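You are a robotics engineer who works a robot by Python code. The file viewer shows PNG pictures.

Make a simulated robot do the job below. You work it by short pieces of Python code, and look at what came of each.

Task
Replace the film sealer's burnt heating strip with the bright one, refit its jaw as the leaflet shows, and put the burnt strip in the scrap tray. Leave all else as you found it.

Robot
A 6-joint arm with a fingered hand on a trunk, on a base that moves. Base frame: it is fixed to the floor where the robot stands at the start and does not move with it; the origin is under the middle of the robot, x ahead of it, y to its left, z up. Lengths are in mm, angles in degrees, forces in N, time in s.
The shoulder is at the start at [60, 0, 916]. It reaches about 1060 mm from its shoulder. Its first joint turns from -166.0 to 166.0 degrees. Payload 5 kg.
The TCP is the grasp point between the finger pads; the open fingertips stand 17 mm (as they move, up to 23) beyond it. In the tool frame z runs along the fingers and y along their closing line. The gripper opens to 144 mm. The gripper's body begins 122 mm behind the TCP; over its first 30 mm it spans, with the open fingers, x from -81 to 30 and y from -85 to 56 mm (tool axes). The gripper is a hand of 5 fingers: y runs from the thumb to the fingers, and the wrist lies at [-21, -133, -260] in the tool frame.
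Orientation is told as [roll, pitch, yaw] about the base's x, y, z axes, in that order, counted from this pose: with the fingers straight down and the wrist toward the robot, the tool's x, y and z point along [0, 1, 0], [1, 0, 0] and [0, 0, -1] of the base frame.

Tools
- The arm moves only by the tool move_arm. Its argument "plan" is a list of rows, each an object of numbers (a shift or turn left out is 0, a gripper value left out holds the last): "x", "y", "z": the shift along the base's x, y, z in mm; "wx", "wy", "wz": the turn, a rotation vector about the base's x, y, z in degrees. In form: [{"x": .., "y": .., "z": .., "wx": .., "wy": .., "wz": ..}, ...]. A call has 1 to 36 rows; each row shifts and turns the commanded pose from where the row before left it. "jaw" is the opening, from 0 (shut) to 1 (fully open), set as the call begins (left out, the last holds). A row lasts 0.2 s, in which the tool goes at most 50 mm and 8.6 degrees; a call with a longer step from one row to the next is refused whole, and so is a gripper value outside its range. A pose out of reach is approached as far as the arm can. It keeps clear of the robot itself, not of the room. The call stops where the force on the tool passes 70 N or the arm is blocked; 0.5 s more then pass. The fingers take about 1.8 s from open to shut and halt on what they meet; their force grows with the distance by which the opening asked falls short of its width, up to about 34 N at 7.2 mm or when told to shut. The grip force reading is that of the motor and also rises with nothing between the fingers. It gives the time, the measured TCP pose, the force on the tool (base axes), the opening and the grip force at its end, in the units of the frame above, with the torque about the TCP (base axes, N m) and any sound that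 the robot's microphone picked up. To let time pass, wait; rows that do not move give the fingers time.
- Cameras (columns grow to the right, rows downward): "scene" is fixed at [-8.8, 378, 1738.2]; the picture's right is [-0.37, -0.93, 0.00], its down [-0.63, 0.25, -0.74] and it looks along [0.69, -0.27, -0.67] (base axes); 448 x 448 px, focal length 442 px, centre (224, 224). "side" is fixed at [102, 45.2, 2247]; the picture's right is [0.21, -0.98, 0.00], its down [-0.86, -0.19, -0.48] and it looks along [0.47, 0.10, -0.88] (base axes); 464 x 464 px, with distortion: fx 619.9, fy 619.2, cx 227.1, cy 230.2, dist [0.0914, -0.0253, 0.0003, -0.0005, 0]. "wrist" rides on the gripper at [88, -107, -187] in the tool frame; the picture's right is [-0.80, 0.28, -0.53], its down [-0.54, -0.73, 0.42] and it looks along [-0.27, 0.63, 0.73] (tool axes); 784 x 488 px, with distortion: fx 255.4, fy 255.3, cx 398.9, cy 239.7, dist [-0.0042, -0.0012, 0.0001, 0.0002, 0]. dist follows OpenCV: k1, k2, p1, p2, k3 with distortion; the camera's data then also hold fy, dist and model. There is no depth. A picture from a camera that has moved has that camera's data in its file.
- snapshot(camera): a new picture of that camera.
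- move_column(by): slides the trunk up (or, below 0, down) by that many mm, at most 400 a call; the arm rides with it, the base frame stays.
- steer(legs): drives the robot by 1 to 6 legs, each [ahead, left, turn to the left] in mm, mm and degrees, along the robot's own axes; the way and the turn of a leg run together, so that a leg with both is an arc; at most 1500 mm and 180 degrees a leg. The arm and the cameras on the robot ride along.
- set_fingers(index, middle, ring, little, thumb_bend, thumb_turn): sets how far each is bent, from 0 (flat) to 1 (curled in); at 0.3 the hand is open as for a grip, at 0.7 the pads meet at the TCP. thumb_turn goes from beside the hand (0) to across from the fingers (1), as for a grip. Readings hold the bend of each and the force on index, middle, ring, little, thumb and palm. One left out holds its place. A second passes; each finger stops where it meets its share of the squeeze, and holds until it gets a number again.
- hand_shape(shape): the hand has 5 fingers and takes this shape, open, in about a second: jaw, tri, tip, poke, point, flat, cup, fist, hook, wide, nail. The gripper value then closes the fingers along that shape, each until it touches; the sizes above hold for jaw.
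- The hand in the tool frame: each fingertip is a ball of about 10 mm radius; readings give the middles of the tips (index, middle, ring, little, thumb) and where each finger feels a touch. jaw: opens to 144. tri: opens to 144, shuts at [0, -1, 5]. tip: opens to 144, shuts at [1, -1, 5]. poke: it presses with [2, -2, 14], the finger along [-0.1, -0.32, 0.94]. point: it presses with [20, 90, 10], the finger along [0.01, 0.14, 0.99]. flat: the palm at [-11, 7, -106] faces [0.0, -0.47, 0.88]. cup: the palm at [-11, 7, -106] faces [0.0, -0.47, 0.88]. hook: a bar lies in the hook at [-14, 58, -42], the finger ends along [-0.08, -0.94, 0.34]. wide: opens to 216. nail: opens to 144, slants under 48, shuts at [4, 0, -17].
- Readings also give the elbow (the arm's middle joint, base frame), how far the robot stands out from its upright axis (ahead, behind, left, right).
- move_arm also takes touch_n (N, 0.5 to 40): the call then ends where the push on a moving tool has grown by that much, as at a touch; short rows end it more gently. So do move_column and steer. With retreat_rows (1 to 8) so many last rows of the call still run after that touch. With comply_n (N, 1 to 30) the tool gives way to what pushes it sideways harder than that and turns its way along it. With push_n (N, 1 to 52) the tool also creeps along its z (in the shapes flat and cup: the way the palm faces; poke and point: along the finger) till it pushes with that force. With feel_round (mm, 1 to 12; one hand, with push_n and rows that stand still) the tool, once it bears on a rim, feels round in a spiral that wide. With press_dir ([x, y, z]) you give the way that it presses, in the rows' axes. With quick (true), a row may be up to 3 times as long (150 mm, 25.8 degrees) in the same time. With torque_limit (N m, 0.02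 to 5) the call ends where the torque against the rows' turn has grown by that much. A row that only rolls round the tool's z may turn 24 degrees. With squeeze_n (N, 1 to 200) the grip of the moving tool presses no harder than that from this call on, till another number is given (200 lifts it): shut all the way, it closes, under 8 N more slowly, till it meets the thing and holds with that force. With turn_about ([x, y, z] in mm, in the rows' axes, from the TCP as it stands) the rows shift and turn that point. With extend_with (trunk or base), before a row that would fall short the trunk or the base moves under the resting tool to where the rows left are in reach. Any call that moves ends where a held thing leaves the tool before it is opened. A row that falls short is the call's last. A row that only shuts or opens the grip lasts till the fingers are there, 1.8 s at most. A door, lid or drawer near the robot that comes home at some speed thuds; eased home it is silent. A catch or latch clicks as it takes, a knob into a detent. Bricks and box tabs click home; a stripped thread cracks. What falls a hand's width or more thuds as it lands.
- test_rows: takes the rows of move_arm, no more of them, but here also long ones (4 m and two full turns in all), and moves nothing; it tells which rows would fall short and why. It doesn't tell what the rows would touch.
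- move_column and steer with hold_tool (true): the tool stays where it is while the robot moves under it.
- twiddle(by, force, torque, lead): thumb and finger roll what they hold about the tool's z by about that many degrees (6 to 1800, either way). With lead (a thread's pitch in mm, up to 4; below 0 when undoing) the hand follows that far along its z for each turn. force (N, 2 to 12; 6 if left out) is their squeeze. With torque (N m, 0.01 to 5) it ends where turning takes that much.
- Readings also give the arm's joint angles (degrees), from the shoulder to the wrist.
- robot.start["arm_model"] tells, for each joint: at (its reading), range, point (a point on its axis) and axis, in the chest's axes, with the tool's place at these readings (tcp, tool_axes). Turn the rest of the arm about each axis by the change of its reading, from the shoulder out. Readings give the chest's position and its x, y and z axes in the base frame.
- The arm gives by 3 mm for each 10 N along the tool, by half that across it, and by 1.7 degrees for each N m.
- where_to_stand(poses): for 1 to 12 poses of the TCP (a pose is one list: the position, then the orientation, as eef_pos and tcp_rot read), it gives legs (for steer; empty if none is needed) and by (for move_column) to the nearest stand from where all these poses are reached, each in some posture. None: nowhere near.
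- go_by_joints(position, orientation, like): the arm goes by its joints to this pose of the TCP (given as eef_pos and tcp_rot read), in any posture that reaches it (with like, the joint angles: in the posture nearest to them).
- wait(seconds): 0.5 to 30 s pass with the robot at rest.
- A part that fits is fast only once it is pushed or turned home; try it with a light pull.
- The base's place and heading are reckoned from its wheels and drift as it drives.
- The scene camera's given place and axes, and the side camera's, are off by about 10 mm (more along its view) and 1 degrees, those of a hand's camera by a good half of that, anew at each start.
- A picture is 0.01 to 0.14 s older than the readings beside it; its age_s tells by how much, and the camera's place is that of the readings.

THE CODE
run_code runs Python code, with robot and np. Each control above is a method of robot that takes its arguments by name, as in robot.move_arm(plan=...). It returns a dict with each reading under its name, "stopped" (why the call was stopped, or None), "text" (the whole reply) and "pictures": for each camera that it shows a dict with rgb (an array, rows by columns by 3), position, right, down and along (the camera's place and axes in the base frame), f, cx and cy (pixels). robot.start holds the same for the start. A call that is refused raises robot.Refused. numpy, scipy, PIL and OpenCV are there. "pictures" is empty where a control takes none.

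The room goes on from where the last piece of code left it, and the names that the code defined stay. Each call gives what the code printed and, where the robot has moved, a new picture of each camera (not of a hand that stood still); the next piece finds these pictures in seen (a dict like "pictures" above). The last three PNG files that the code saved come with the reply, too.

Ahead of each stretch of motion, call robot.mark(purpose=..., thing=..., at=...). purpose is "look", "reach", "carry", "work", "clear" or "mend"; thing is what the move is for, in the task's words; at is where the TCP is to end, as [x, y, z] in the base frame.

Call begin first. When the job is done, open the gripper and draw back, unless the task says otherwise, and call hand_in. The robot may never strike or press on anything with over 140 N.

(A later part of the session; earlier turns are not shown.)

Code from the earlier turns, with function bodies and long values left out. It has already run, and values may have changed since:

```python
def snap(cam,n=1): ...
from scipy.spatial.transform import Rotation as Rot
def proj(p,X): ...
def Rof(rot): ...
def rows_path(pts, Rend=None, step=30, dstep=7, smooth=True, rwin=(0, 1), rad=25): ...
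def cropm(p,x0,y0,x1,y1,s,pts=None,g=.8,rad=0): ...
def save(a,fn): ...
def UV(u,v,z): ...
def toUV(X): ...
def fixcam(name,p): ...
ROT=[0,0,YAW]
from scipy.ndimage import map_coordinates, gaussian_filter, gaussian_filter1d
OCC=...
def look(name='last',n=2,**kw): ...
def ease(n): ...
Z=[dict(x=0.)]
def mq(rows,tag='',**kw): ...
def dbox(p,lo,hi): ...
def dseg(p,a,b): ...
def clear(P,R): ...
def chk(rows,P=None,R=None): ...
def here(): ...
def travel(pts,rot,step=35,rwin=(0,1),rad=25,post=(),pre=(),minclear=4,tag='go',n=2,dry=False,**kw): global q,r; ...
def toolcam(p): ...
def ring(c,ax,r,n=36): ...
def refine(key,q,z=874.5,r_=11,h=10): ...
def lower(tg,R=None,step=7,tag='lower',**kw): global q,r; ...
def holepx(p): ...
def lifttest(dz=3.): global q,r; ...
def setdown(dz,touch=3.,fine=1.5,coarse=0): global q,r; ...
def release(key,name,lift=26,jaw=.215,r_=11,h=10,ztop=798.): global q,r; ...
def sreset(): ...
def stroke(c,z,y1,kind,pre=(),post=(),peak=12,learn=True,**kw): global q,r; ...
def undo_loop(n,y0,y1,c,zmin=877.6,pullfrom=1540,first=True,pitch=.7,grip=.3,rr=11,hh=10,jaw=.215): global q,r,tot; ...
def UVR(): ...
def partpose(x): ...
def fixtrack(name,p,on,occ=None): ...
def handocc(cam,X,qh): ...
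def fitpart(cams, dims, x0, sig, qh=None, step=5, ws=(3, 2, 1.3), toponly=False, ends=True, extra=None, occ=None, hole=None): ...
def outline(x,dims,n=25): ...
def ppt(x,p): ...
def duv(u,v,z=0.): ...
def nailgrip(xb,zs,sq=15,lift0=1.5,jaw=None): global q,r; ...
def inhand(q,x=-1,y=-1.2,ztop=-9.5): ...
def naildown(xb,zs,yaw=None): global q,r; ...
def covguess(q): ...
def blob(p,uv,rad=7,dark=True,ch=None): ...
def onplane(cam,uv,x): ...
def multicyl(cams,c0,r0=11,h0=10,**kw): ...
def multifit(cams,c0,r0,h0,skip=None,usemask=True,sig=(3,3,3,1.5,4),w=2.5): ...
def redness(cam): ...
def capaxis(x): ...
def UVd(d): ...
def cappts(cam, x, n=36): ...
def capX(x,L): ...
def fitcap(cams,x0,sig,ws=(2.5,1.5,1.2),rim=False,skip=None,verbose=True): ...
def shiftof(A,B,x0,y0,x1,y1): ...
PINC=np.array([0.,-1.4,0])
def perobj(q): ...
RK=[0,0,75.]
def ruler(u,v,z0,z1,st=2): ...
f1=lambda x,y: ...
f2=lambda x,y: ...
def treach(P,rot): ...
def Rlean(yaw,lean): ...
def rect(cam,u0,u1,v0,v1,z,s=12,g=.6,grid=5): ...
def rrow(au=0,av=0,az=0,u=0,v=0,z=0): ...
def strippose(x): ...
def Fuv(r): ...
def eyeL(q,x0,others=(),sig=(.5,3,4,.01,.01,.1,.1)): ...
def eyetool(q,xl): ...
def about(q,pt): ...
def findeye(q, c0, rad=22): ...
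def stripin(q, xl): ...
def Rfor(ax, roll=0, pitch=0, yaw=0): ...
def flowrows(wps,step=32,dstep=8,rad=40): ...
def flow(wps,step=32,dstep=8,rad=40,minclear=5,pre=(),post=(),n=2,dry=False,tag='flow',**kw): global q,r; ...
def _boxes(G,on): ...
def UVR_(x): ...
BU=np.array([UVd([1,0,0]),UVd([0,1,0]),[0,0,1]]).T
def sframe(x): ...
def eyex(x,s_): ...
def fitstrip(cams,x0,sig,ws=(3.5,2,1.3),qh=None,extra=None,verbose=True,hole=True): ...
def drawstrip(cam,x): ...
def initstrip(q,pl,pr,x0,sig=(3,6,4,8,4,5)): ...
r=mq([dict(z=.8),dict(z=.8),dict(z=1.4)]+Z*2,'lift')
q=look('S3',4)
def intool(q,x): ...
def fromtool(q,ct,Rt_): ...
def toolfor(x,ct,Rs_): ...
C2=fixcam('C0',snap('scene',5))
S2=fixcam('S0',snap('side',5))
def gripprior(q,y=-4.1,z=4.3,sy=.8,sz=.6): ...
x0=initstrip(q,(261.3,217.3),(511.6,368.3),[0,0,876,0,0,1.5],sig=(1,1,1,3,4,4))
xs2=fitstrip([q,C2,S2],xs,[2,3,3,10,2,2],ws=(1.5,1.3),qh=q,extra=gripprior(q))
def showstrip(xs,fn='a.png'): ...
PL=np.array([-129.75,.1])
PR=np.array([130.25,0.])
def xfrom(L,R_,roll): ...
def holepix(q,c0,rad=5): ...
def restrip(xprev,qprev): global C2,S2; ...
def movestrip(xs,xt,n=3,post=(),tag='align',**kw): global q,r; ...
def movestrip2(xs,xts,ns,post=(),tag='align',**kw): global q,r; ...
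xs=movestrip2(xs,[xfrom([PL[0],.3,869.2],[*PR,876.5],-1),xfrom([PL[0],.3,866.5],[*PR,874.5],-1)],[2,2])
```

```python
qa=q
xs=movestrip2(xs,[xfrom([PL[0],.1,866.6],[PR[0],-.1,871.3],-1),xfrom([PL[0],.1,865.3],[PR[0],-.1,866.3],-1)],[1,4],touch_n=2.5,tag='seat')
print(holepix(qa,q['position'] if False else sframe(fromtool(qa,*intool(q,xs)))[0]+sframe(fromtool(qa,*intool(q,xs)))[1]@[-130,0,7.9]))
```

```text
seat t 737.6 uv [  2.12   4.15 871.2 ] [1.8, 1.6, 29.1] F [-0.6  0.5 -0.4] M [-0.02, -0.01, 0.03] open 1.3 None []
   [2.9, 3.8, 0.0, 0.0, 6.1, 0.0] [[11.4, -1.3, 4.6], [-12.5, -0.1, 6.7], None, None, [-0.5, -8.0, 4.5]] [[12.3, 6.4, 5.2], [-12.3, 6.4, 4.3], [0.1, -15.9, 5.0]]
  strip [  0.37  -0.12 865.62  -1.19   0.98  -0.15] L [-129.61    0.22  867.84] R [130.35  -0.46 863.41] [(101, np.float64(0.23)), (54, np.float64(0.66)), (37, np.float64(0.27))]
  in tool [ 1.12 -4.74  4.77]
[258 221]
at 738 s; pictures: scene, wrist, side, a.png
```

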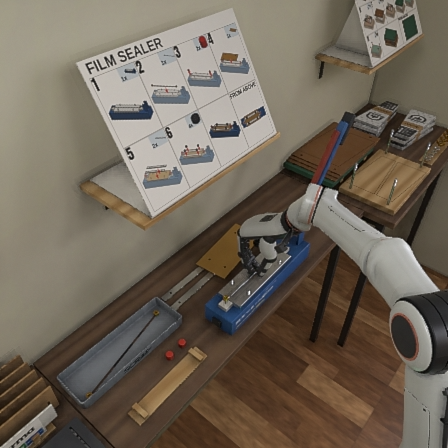

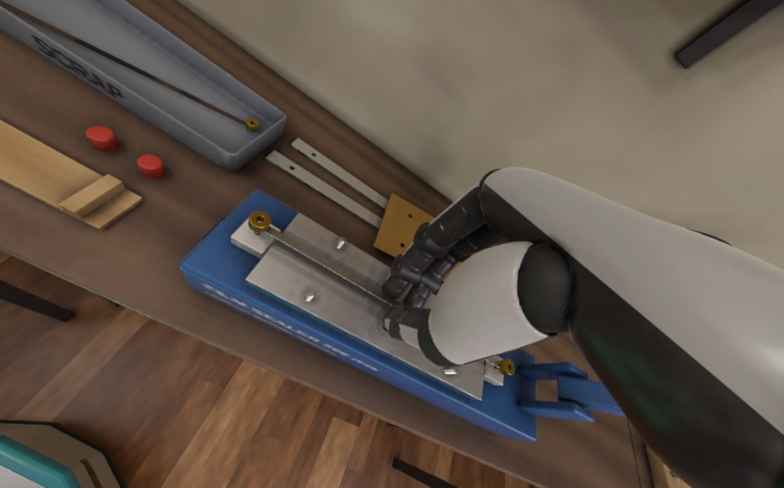

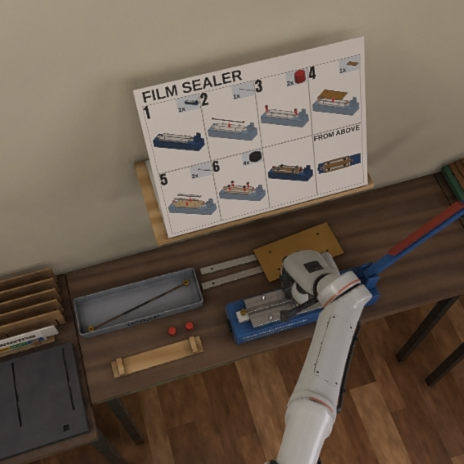

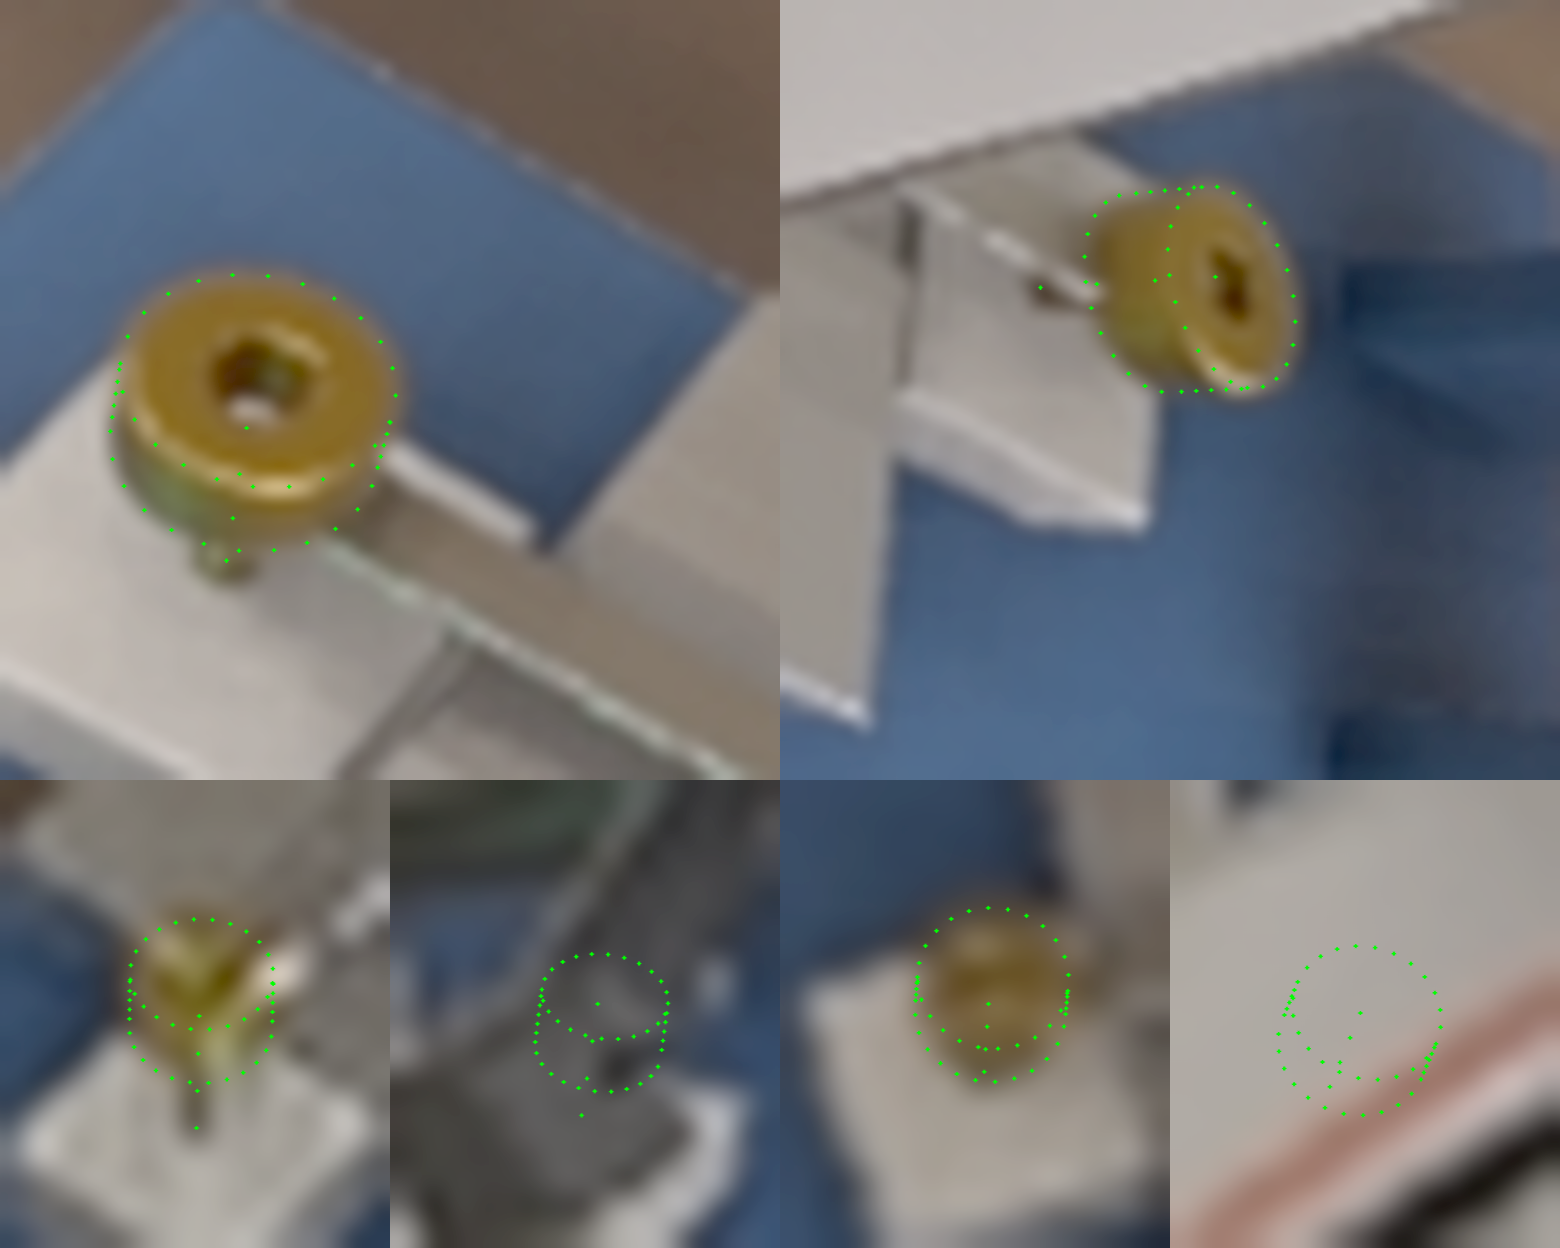

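```python
xs=movestrip2(xs,[xfrom([PL[0],.1,864.3],[PR[0],-.3,865.3],-1)],[3],touch_n=2.5,tag='seat',post=Z)
print(Fuv(r))
```

```text
seat t 738.9 uv [  1.88   3.94 871.3 ] [1.3, 1.4, 29.2] F [ 0.3  1.  -0.2] M [0.03, -0.02, 0.02] open 1.2 stopped in row 4: the force on the tool changed by as much as was asked; the commanded pose now lies on the row's line, as far along as the tool got ["stopped in row 4: the force on the tool changed by as much as was asked; the commanded pose now lies on the row's line, as far along as the tool got"]
   [2.9, 3.1, 0.0, 0.0, 6.8, 0.0] [[12.5, -0.7, 5.4], [-12.4, -1.1, 4.5], None, None, [1.5, -8.7, 6.7]] [[12.3, 6.4, 5.2], [-12.3, 6.4, 4.3], [0.1, -15.9, 5.0]]
  strip [  0.48  -0.59 865.97  -1.07   1.     0.06] L [-129.5    -0.73  868.24] R [130.46  -0.45 863.7 ] [(99, np.float64(0.17)), (47, np.float64(0.37)), (37, np.float64(0.33))]
  in tool [ 0.89 -4.97  4.42]
[-0.73  0.75 -0.2 ]
at 739 s; pictures: scene, wrist, side, a.png
```

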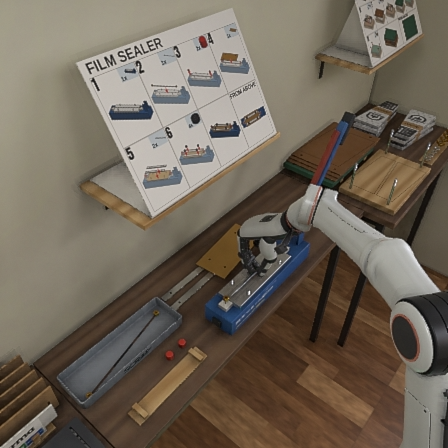

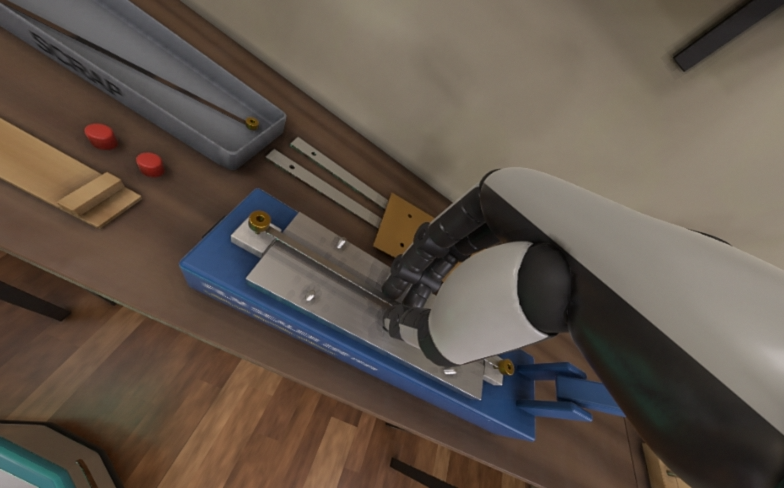

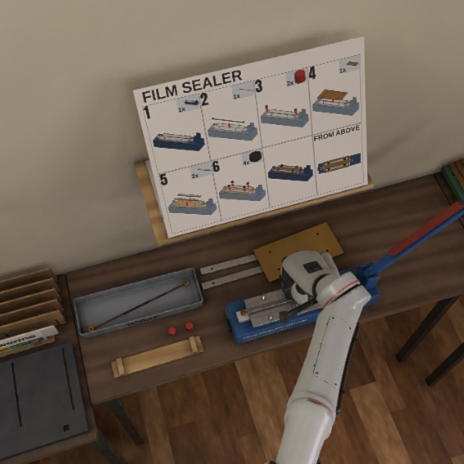

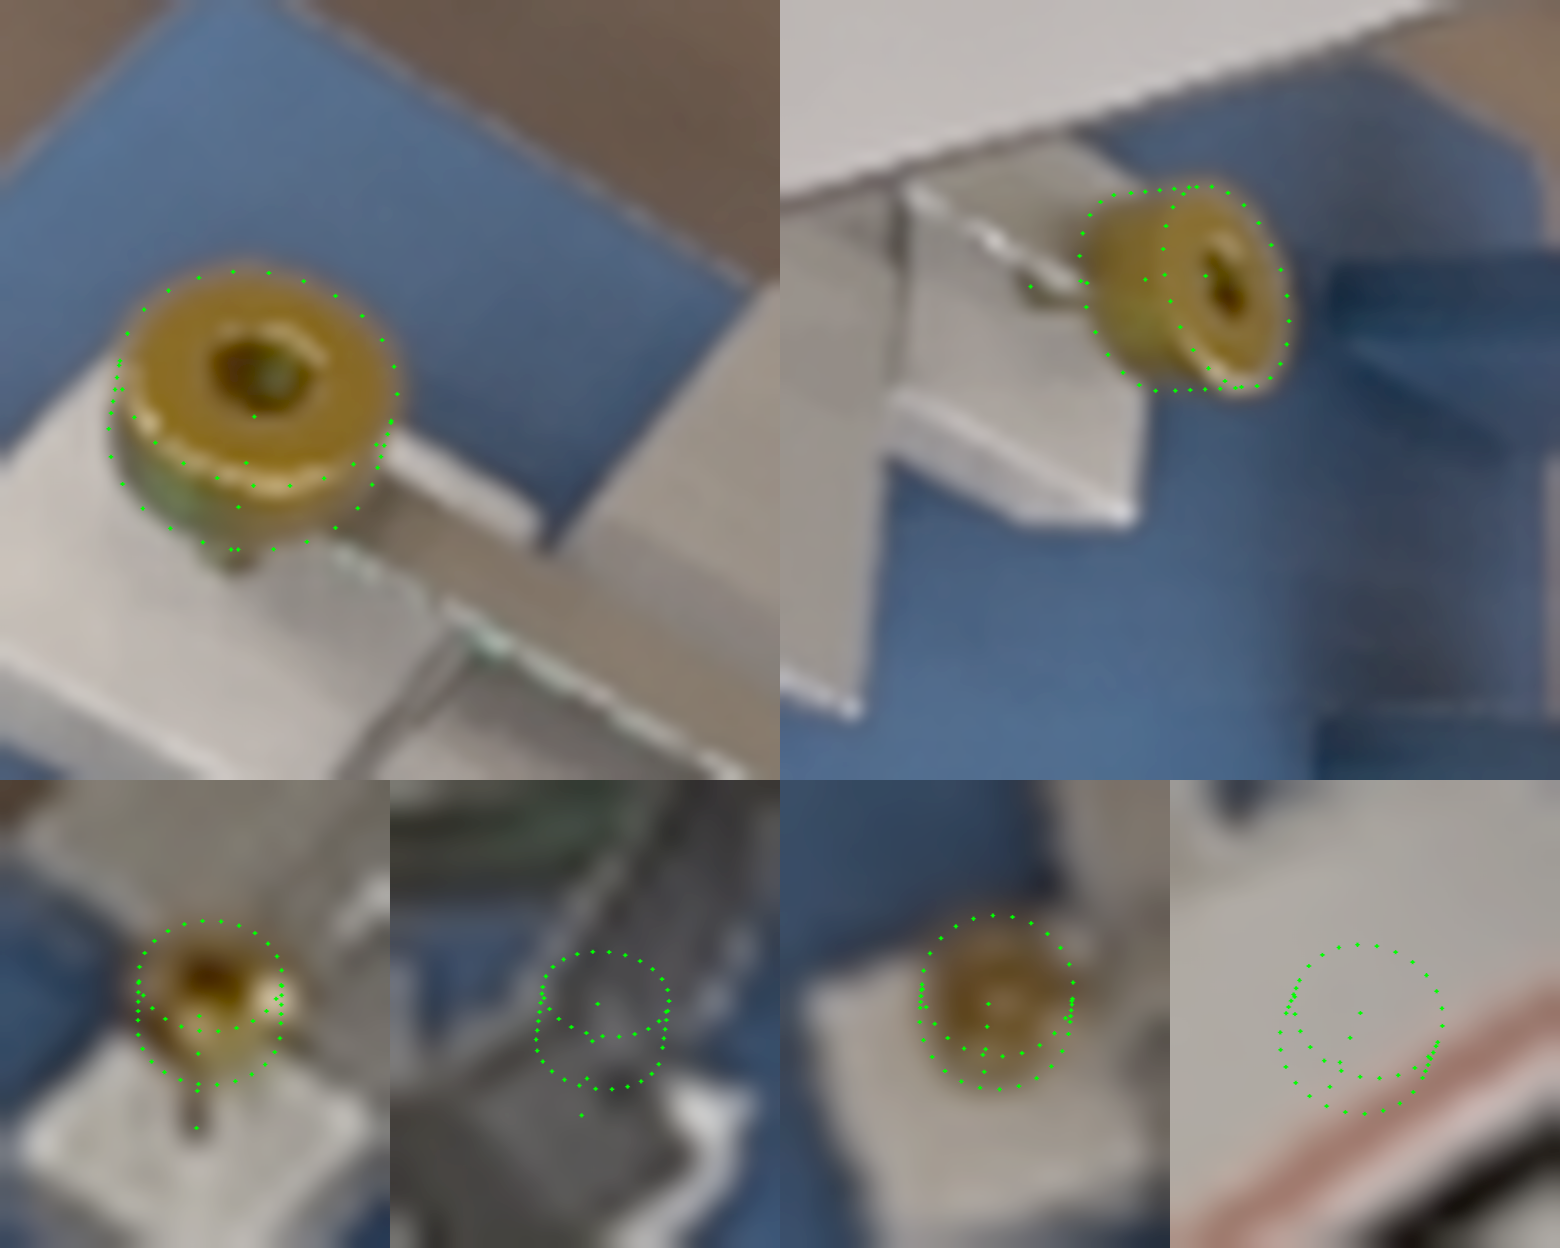

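```python
xt=xs.copy();xt[4]-=1.6;xt[2]+=.2;xt[1]+=.3;xt[0]-=.2
xs=movestrip2(xs,[xt],[3],tag='tip',post=Z*2)
print(Fuv(r))
```

```text
tip t 739.9 uv [  0.3    5.63 870.5 ] [-0.1, 1.3, 29.1] F [ 0.04 -0.21  0.38] M [0.0, 0.01, -0.01] open 1.2 None []
   [2.9, 2.8, 0.0, 0.0, 6.2, 0.0] [[11.8, -0.6, 5.4], [-12.4, -0.3, 5.6], None, None, [1.3, -7.6, 5.9]] [[12.3, 6.4, 5.2], [-12.3, 6.4, 4.3], [0.1, -15.9, 5.0]]
  strip [ -0.37   0.16 866.    -1.64  -0.53  -0.31] L [-130.36    0.86  864.81] R [129.62  -0.54 867.19] [(101, np.float64(0.18)), (44, np.float64(0.47)), (38, np.float64(0.41))]
  in tool [ 1.03 -4.95  4.61]
[ 0.2  -0.07  0.38]
at 740 s; pictures: scene, wrist, side, a.png
```

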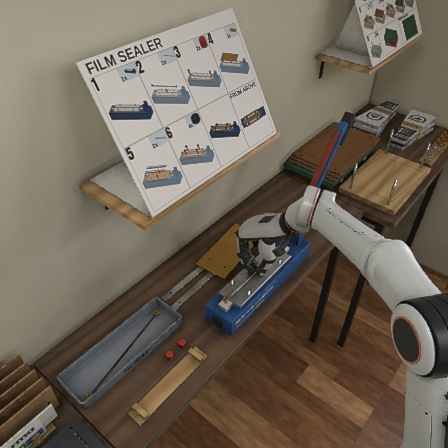

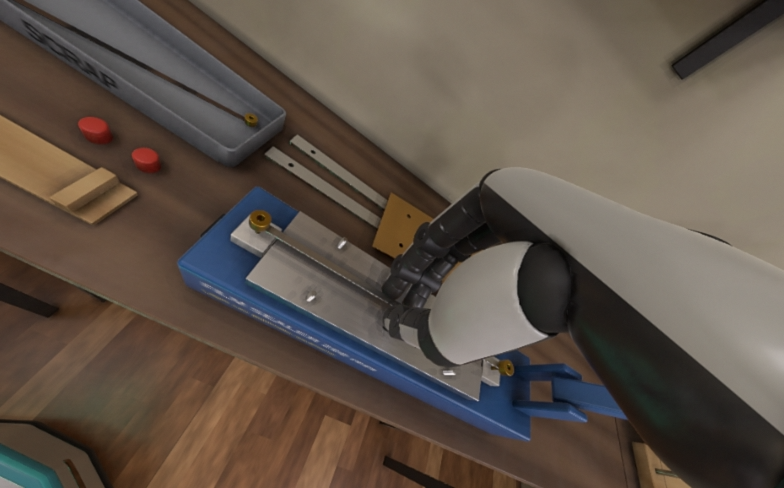

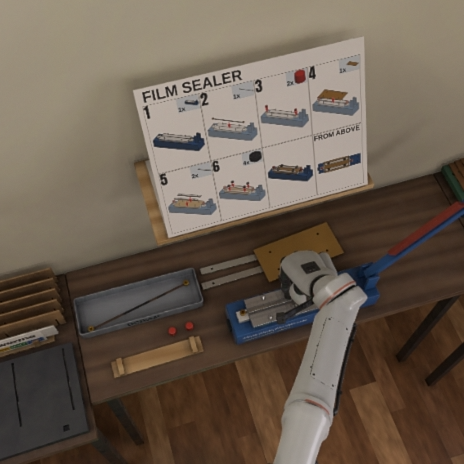

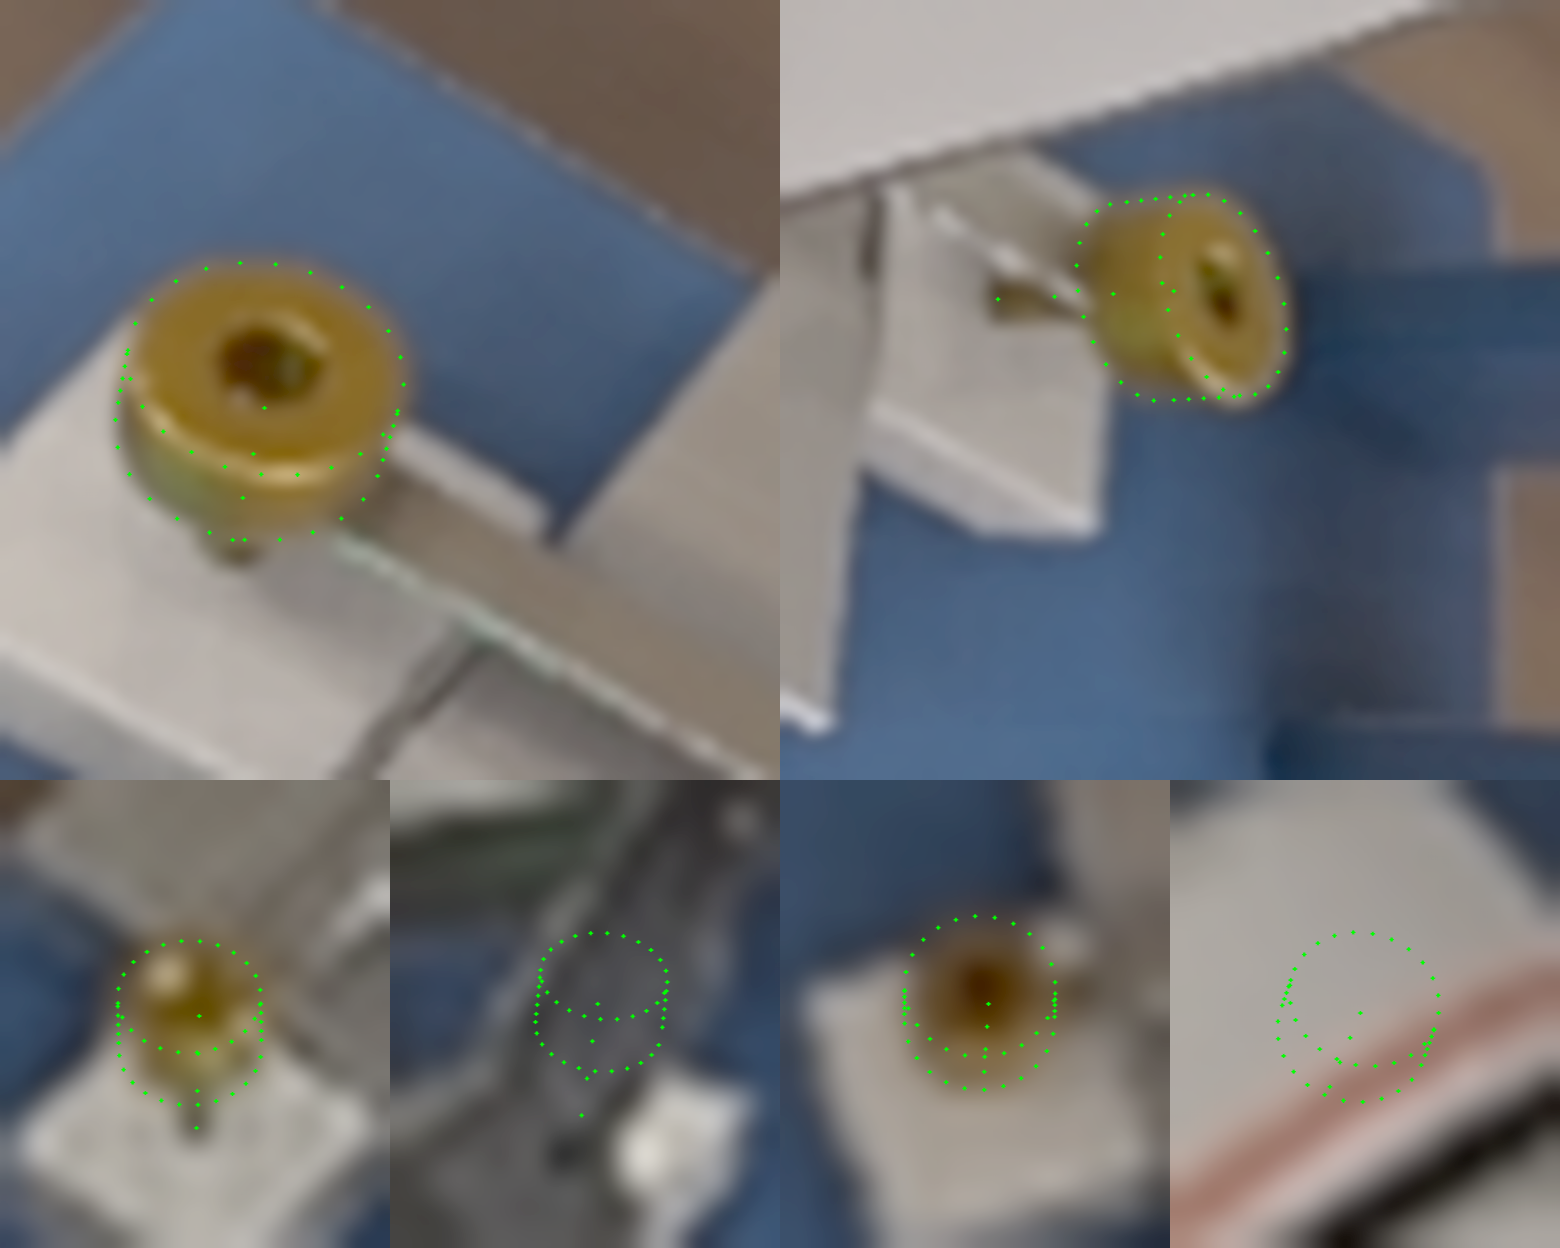

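```python
robot.mark(purpose='clear',thing='bright heating strip',at=(q['P']+[0,0,28]).tolist())
r=mq(Z*4+[dict(z=3),dict(z=10),dict(z=15)],'release',jaw=18/144);q=look('S9',5)
C2=fixcam('C0',snap('scene',5));S2=fixcam('S0',snap('side',5))
xs=fitstrip([q,C2,S2],[.25,0,852.8,0,0,0],[2,3,3,6,2,2],ws=(2.5,1.5,1.3),qh=q)
ims=[]
for u_ in(-130,130):
    p=proj(q,UV(u_,0,858)).round().astype(int);ims.append(cropm(q,p[0]-30,p[1]-28,p[0]+30,p[1]+28,13,drawstrip(q,xs),g=.6))
save(np.hstack(ims),'a.png')
```

```text
release t 742.7 uv [  1.36   5.26 897.7 ] [-0.2, 1.3, 29.2] F [-0.7  0.1  0.1] M [-0.01, 0.02, -0.01] open 17.2 None []
  track uv [  1.09   4.89 897.82] rot [-0.13  1.19 29.28] vs read [-0.46  0.06  0.12] n 221 mad 0.09 out 0.05
  strip [ -0.14   2.08 853.16   2.69  -0.23   0.7 ] L [-130.13    0.49  852.64] R [129.85   3.68 853.67] [(74, np.float64(0.14)), (40, np.float64(0.4)), (35, np.float64(0.49))]
at 743 s; pictures: scene, wrist, side, a.png
```

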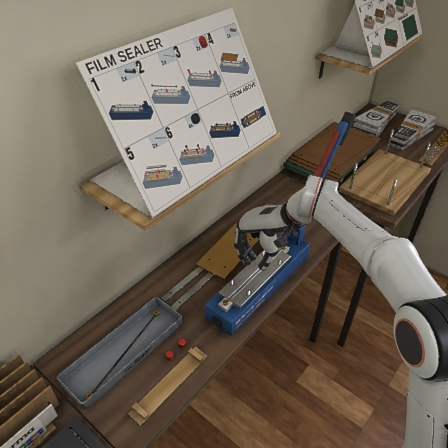

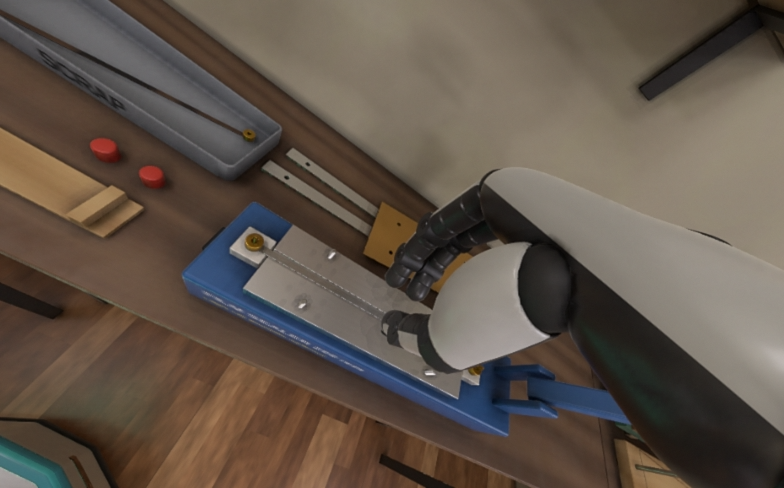

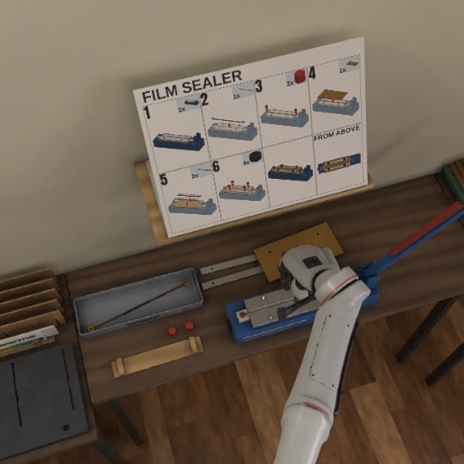

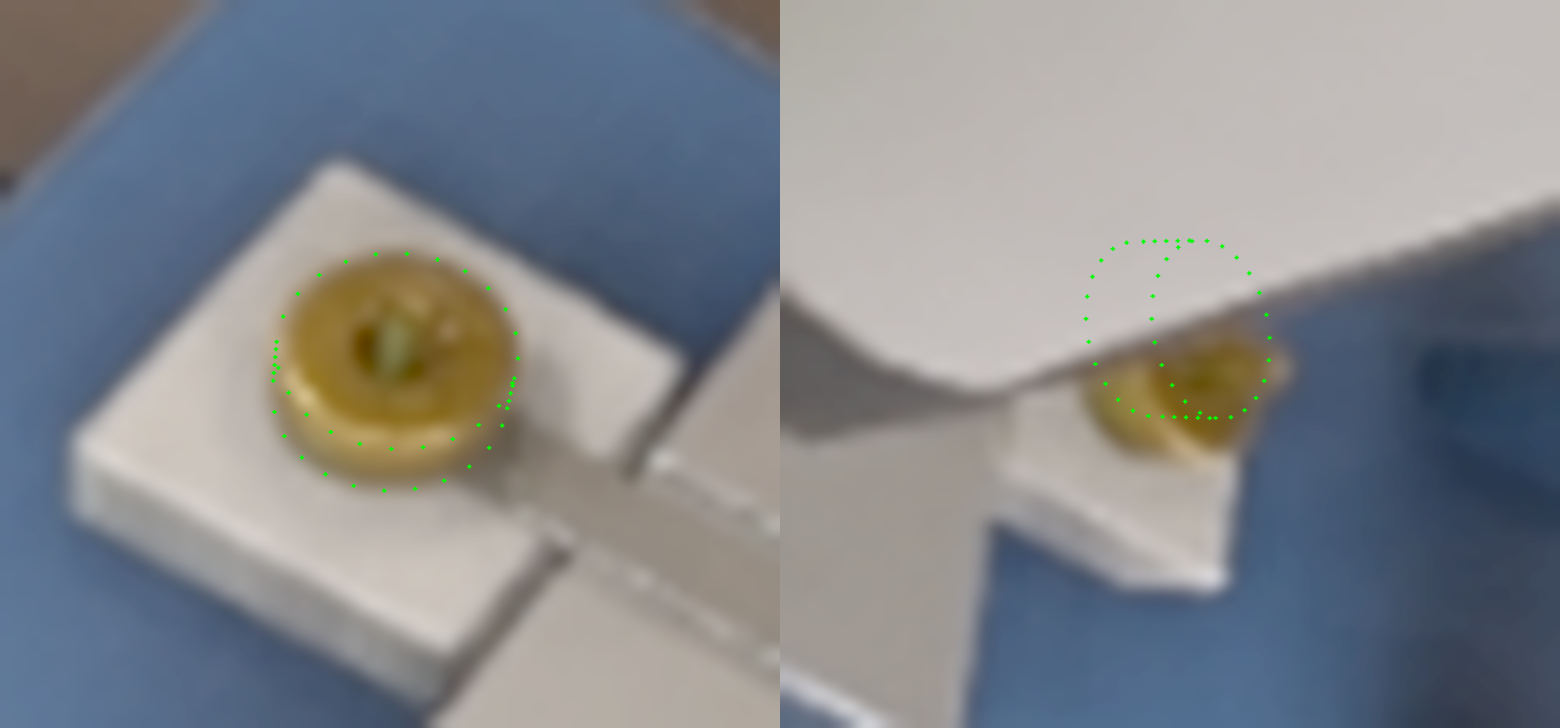

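```python
OCC['eyeL']=([-139,-9,849],[-121,9,871]);OCC['eyeR']=([121,-9,849],[139,9,871]);OCC.pop('spare',None)
OCC['pcapL']=([-309,24,783],[-289,44,798]);OCC['pcapR']=([-267,24,783],[-247,44,798])
RK_=Rof(RK)
tg=UV(-256.6,33.9,798.7)-RK_@PINC
robot.mark(purpose='reach',thing='red cap',at=tg.tolist())
r=robot.hand_shape(shape='tip');q=look(verbose=False)
flow([(UV(-150,12,908),Rof([0,0,55])),(tg+UVd([8,0,85]),RK_),(tg+[0,0,24],RK_)],step=40,rad=40,jaw=.2,n=3)
x=fitcap([q],[-256.6,33.9,797,0,0,8.75,13.8],[3,3,.3,.01,.01,.1,.1])
C2=fixcam('C0',snap('scene',5));S2=fixcam('S0',snap('side',5))
c_=proj(C2,UV(0,0,860)).astype(int);s_=proj(S2,UV(0,0,860)).astype(int)
save(cropm(q,330,230,470,360,7,proj(q,capX(x,cappts(q,x))[0]),g=.6),'a.png')
save(cropm(S2,s_[0]-65,s_[1]-35,s_[0]+65,s_[1]+35,11,np.vstack([proj(S2,capX(eyex([.25,0,852.8,0,0,0],s),cappts(S2,eyex([.25,0,852.8,0,0,0],s),16))[0]) for s in(-1,1)]),g=.7),'b.png')
```

```text
rows 12 clear {}
flow t 746.5 uv [-258.97   36.1   824.  ] [-0.2, 0.2, 74.8] F [0.8 0.1 1. ] M [0.0, 0.03, -0.02] open 32.5 None []
  track uv [-258.05   35.52  824.2 ] rot [-0.31  0.08 74.99] vs read [-0.06 -1.08  0.2 ] n 102 mad 0.1 out 0.03
      err uv [-0.45  0.64  1.5 ]
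  cap [-255.44   33.83  796.95    0.     -0.      8.66   13.77] [(32, np.float64(0.17))]
at 746 s; pictures: scene, wrist, side, a.png, b.png
```

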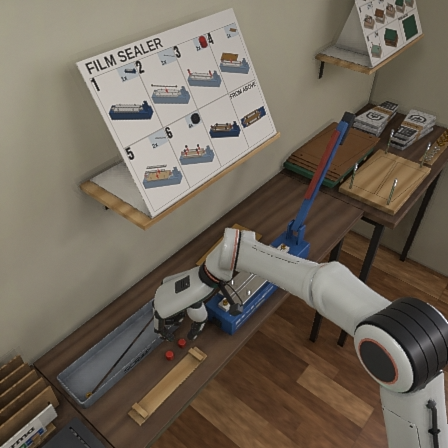

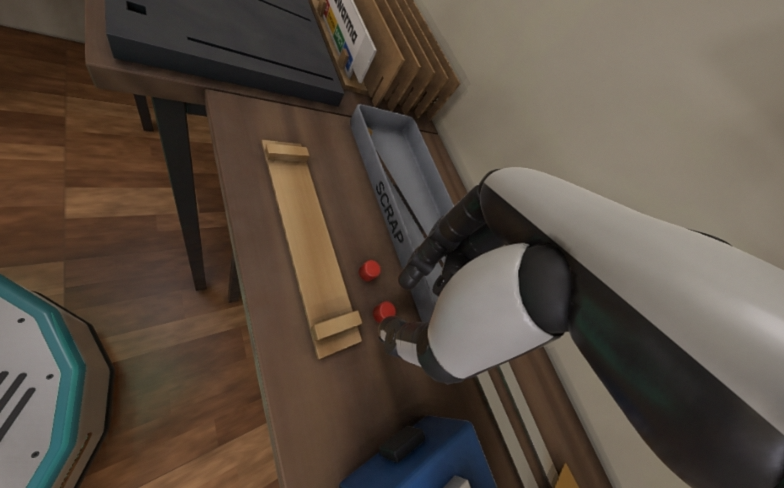

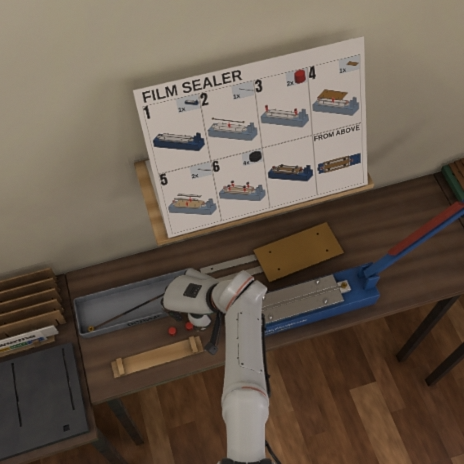

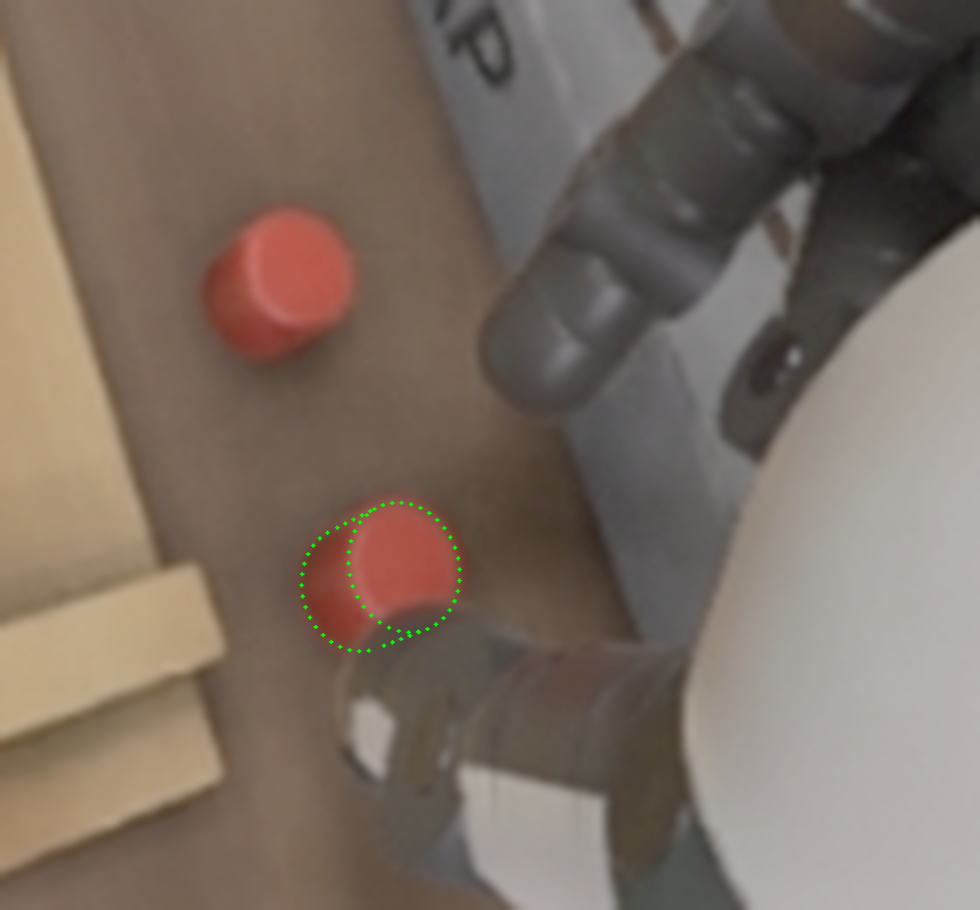

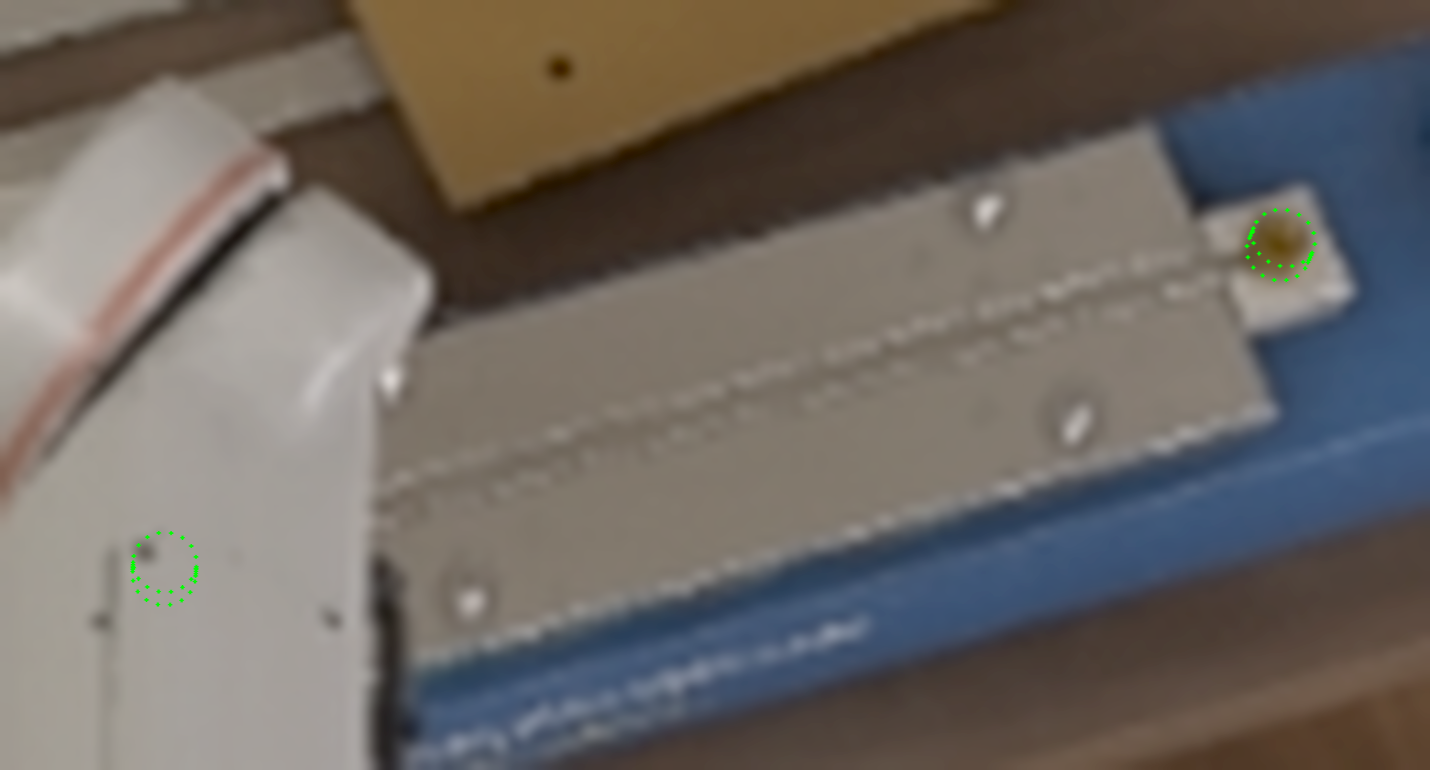

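```python
def pickcap(x,Rk,zt=799.2,sq=16):
    global r,q
    tg=UV(x[0],x[1],zt)-Rk@PINC
    here();rows=rows_path([tg+[0,0,1.5]],Rk,8)+[dict(z=-.8)]*2
    r=mq(rows,'down',touch_n=2.5);q=look(verbose=False)
    x=fitcap([q],x,[3,3,.3,.01,.01,.1,.1]);e=(UV(*x[:3])-q['P'])@q['Rt'];print('cap in tool',e,r.get('touch'))
    d=q['Rt']@np.r_[(e-PINC)[:2],0];dz=.5 if r['stopped'] else float(np.clip(zt-q['P'][2],-1,1))
    r=mq([dict(x=float(d[0]),y=float(d[1]),z=dz)]+Z*3,'shut',jaw=0,squeeze_n=sq);q=look(n=3,verbose=False)
    x=fitcap([q],x,[3,3,.3,3,3,.1,.1]);print('cap in tool',(UV(*x[:3])-q['P'])@q['Rt'],r['finger forces'][::4],r.get('touch'));return x
x=pickcap(x,RK_)
save(cropm(q,360,260,450,340,10,proj(q,capX(x,cappts(q,x))[0]),g=.6),'a.png')
```

```text
down t 748.3 uv [-256.64   35.14  798.8 ] [0.5, 0.2, 74.8] F [ 0.5 -0.1  0.2] M [0.01, -0.01, 0.0] open 32.5 None []
  cap [-255.73   33.66  796.92    0.     -0.      8.62   13.75] [(41, np.float64(0.1))]
cap in tool [ 0.05 -1.03  1.9 ] None
shut t 750.4 uv [-256.96   34.97  799.1 ] [0.5, 0.2, 74.8] F [-0.12 -0.05 -0.06] M [-0.01, 0.02, 0.0] open 13.1 None []
  cap [-254.95   33.81  796.93    0.94   -1.45    8.64   13.75] [(24, np.float64(0.14))]
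cap in tool [-1.01 -1.56  2.15] [14.4, 14.3] [[-0.7, 8.3, 5.8], None, None, None, [-1.5, -9.5, 4.5]]
at 750 s; pictures: scene, wrist, side, a.png
```

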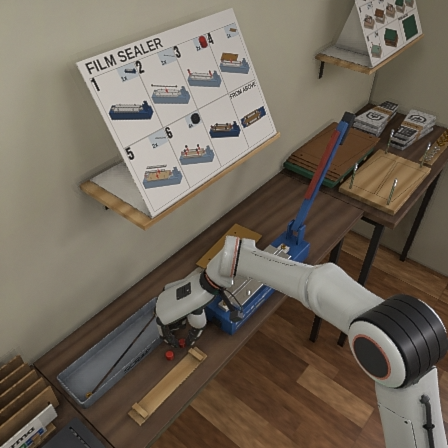

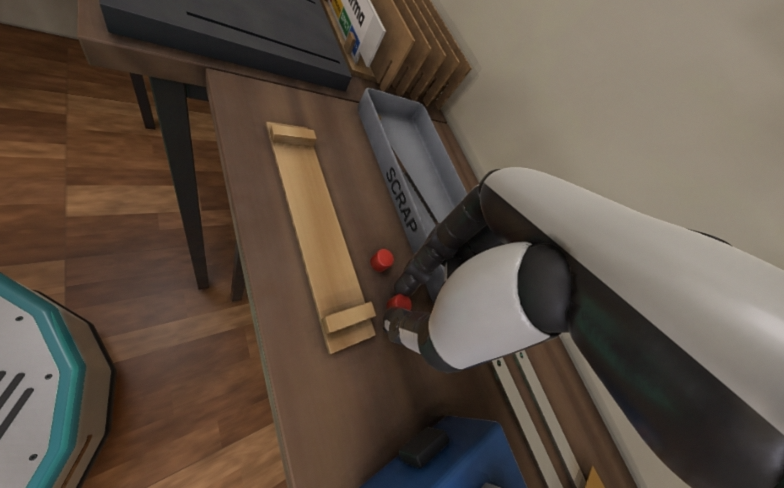

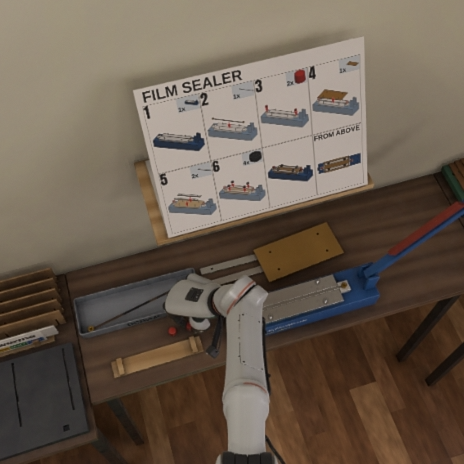

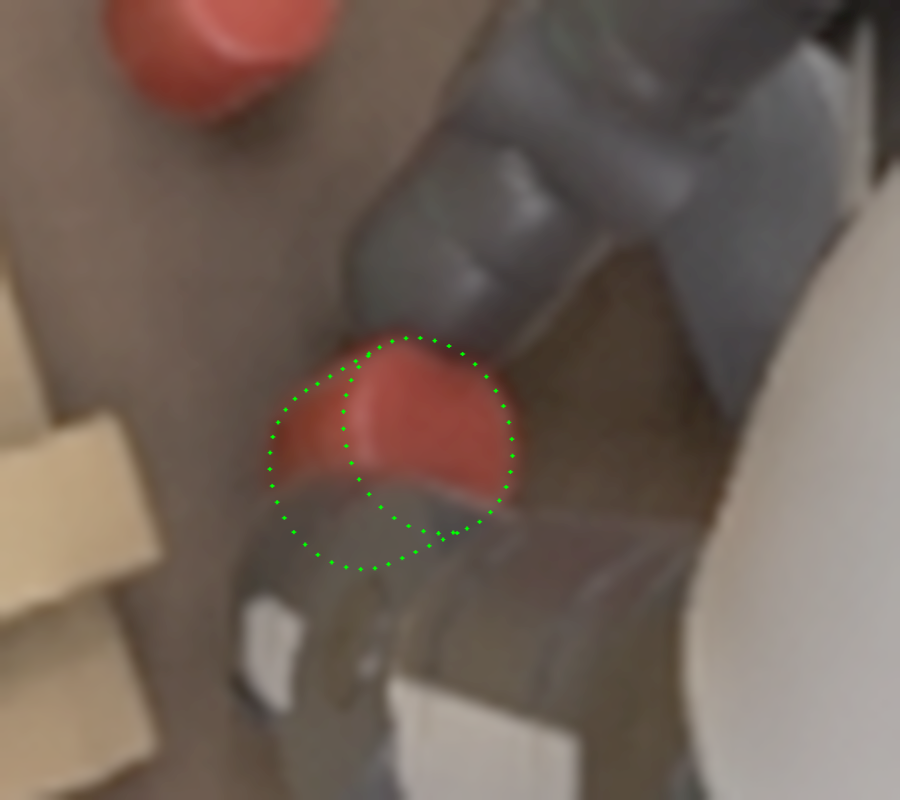

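```python
def capin(q,x): return (UV(*x[:3])-q['P'])@q['Rt'],capaxis(x)@q['Rt']
def capfrom(q,ct,at,r_=8.7,h=13.8):
    a=(q['Rt']@at)@BU;return np.r_[toUV(q['P']+q['Rt']@ct),np.degrees(-np.arcsin(a[1])),np.degrees(np.arcsin(a[0])),r_,h]
def capbot(x): return toUV(UV(*x[:3])-x[6]*capaxis(x))
def showcap(x,pp,zt=869.8,fn='a.png'):
    po=lambda c:np.vstack([proj(c,capX(x,cappts(c,x,24))[0]),proj(c,ruler(pp[0],pp[1],zt-9,zt,3))])
    ims=[cropm(q,368,283,426,333,14,po(q),g=.6)]
    for c in (C2,S2):
        p=proj(c,UV(pp[0],pp[1],zt+3)).round().astype(int);ims.append(cropm(c,p[0]-8,p[1]-14,p[0]+8,p[1]+14,25,po(c),g=.7))
    save(np.hstack(ims),fn)
def recap(ct,at,pp,zsig=.5,use=(0,),**kw):
    global C2,S2
    C2=fixcam('C0',snap('scene',5));S2=fixcam('S0',snap('side',5))
    x0=capfrom(q,ct,at,**kw)
    x=fitcap([q],x0,[1.5,1.5,zsig,4,4,.05,.05]);print('   bottom',capbot(x),'in tool',*capin(q,x))
    if use:
        x2=fitcap([q]+[(C2,S2)[i] for i in use],x,[1.5,1.5,zsig,4,4,.05,.05],ws=(1.3,1.2));print('   bottom(with fixed)',capbot(x2))
    showcap(x,pp);return x
ct,at=capin(q,x);at=np.array([0,0,-1.])
tg=UV(PL[0],PL[1],874+13.8)-Rof(ROT)@ct
robot.mark(purpose='carry',thing='red cap',at=(tg-[0,0,13]).tolist())
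flow([(q['P']+[0,0,75],q['Rt']),(UV(-215,18,905),Rof([0,0,52])),(tg+UVd([-10,0,16]),Rof(ROT)),(tg,Rof(ROT))],step=32,rad=35,post=Z,n=5)
print(r['finger forces'][::4],r.get('touch'))
x=recap(ct,at,PL)
```

```text
rows 13 clear {'tray': 27}
flow t 753.7 uv [-131.55    1.65  890.4 ] [-0.3, -0.1, 29.2] F [ 0.2  0.1 -0.8] M [-0.04, 0.0, -0.01] open 13.0 None []
  track uv [-130.87    1.8   890.21] rot [-0.24 -0.17 29.33] vs read [ 0.47 -0.52 -0.19] n 294 mad 0.11 out 0.04
      err uv [-0.11  0.14  0.25]
[14.1, 13.9] [[-1.2, 8.2, 6.5], None, None, None, [-1.7, -8.7, 4.5]]
  cap [-130.03   -0.28  888.01    2.07   -1.42    8.7    13.8 ] [(25, np.float64(0.19))]
   bottom [-129.69    0.22  874.23] in tool [-0.82 -2.09  2.19] [ 0.02 -0.03 -1.  ]
  cap [-130.52   -0.9   887.87    4.82   -3.73    8.7    13.8 ] [(26, np.float64(0.31)), (31, np.float64(0.31))]
   bottom(with fixed) [-129.62    0.25  874.16]
at 754 s; pictures: scene, wrist, side, a.png
```

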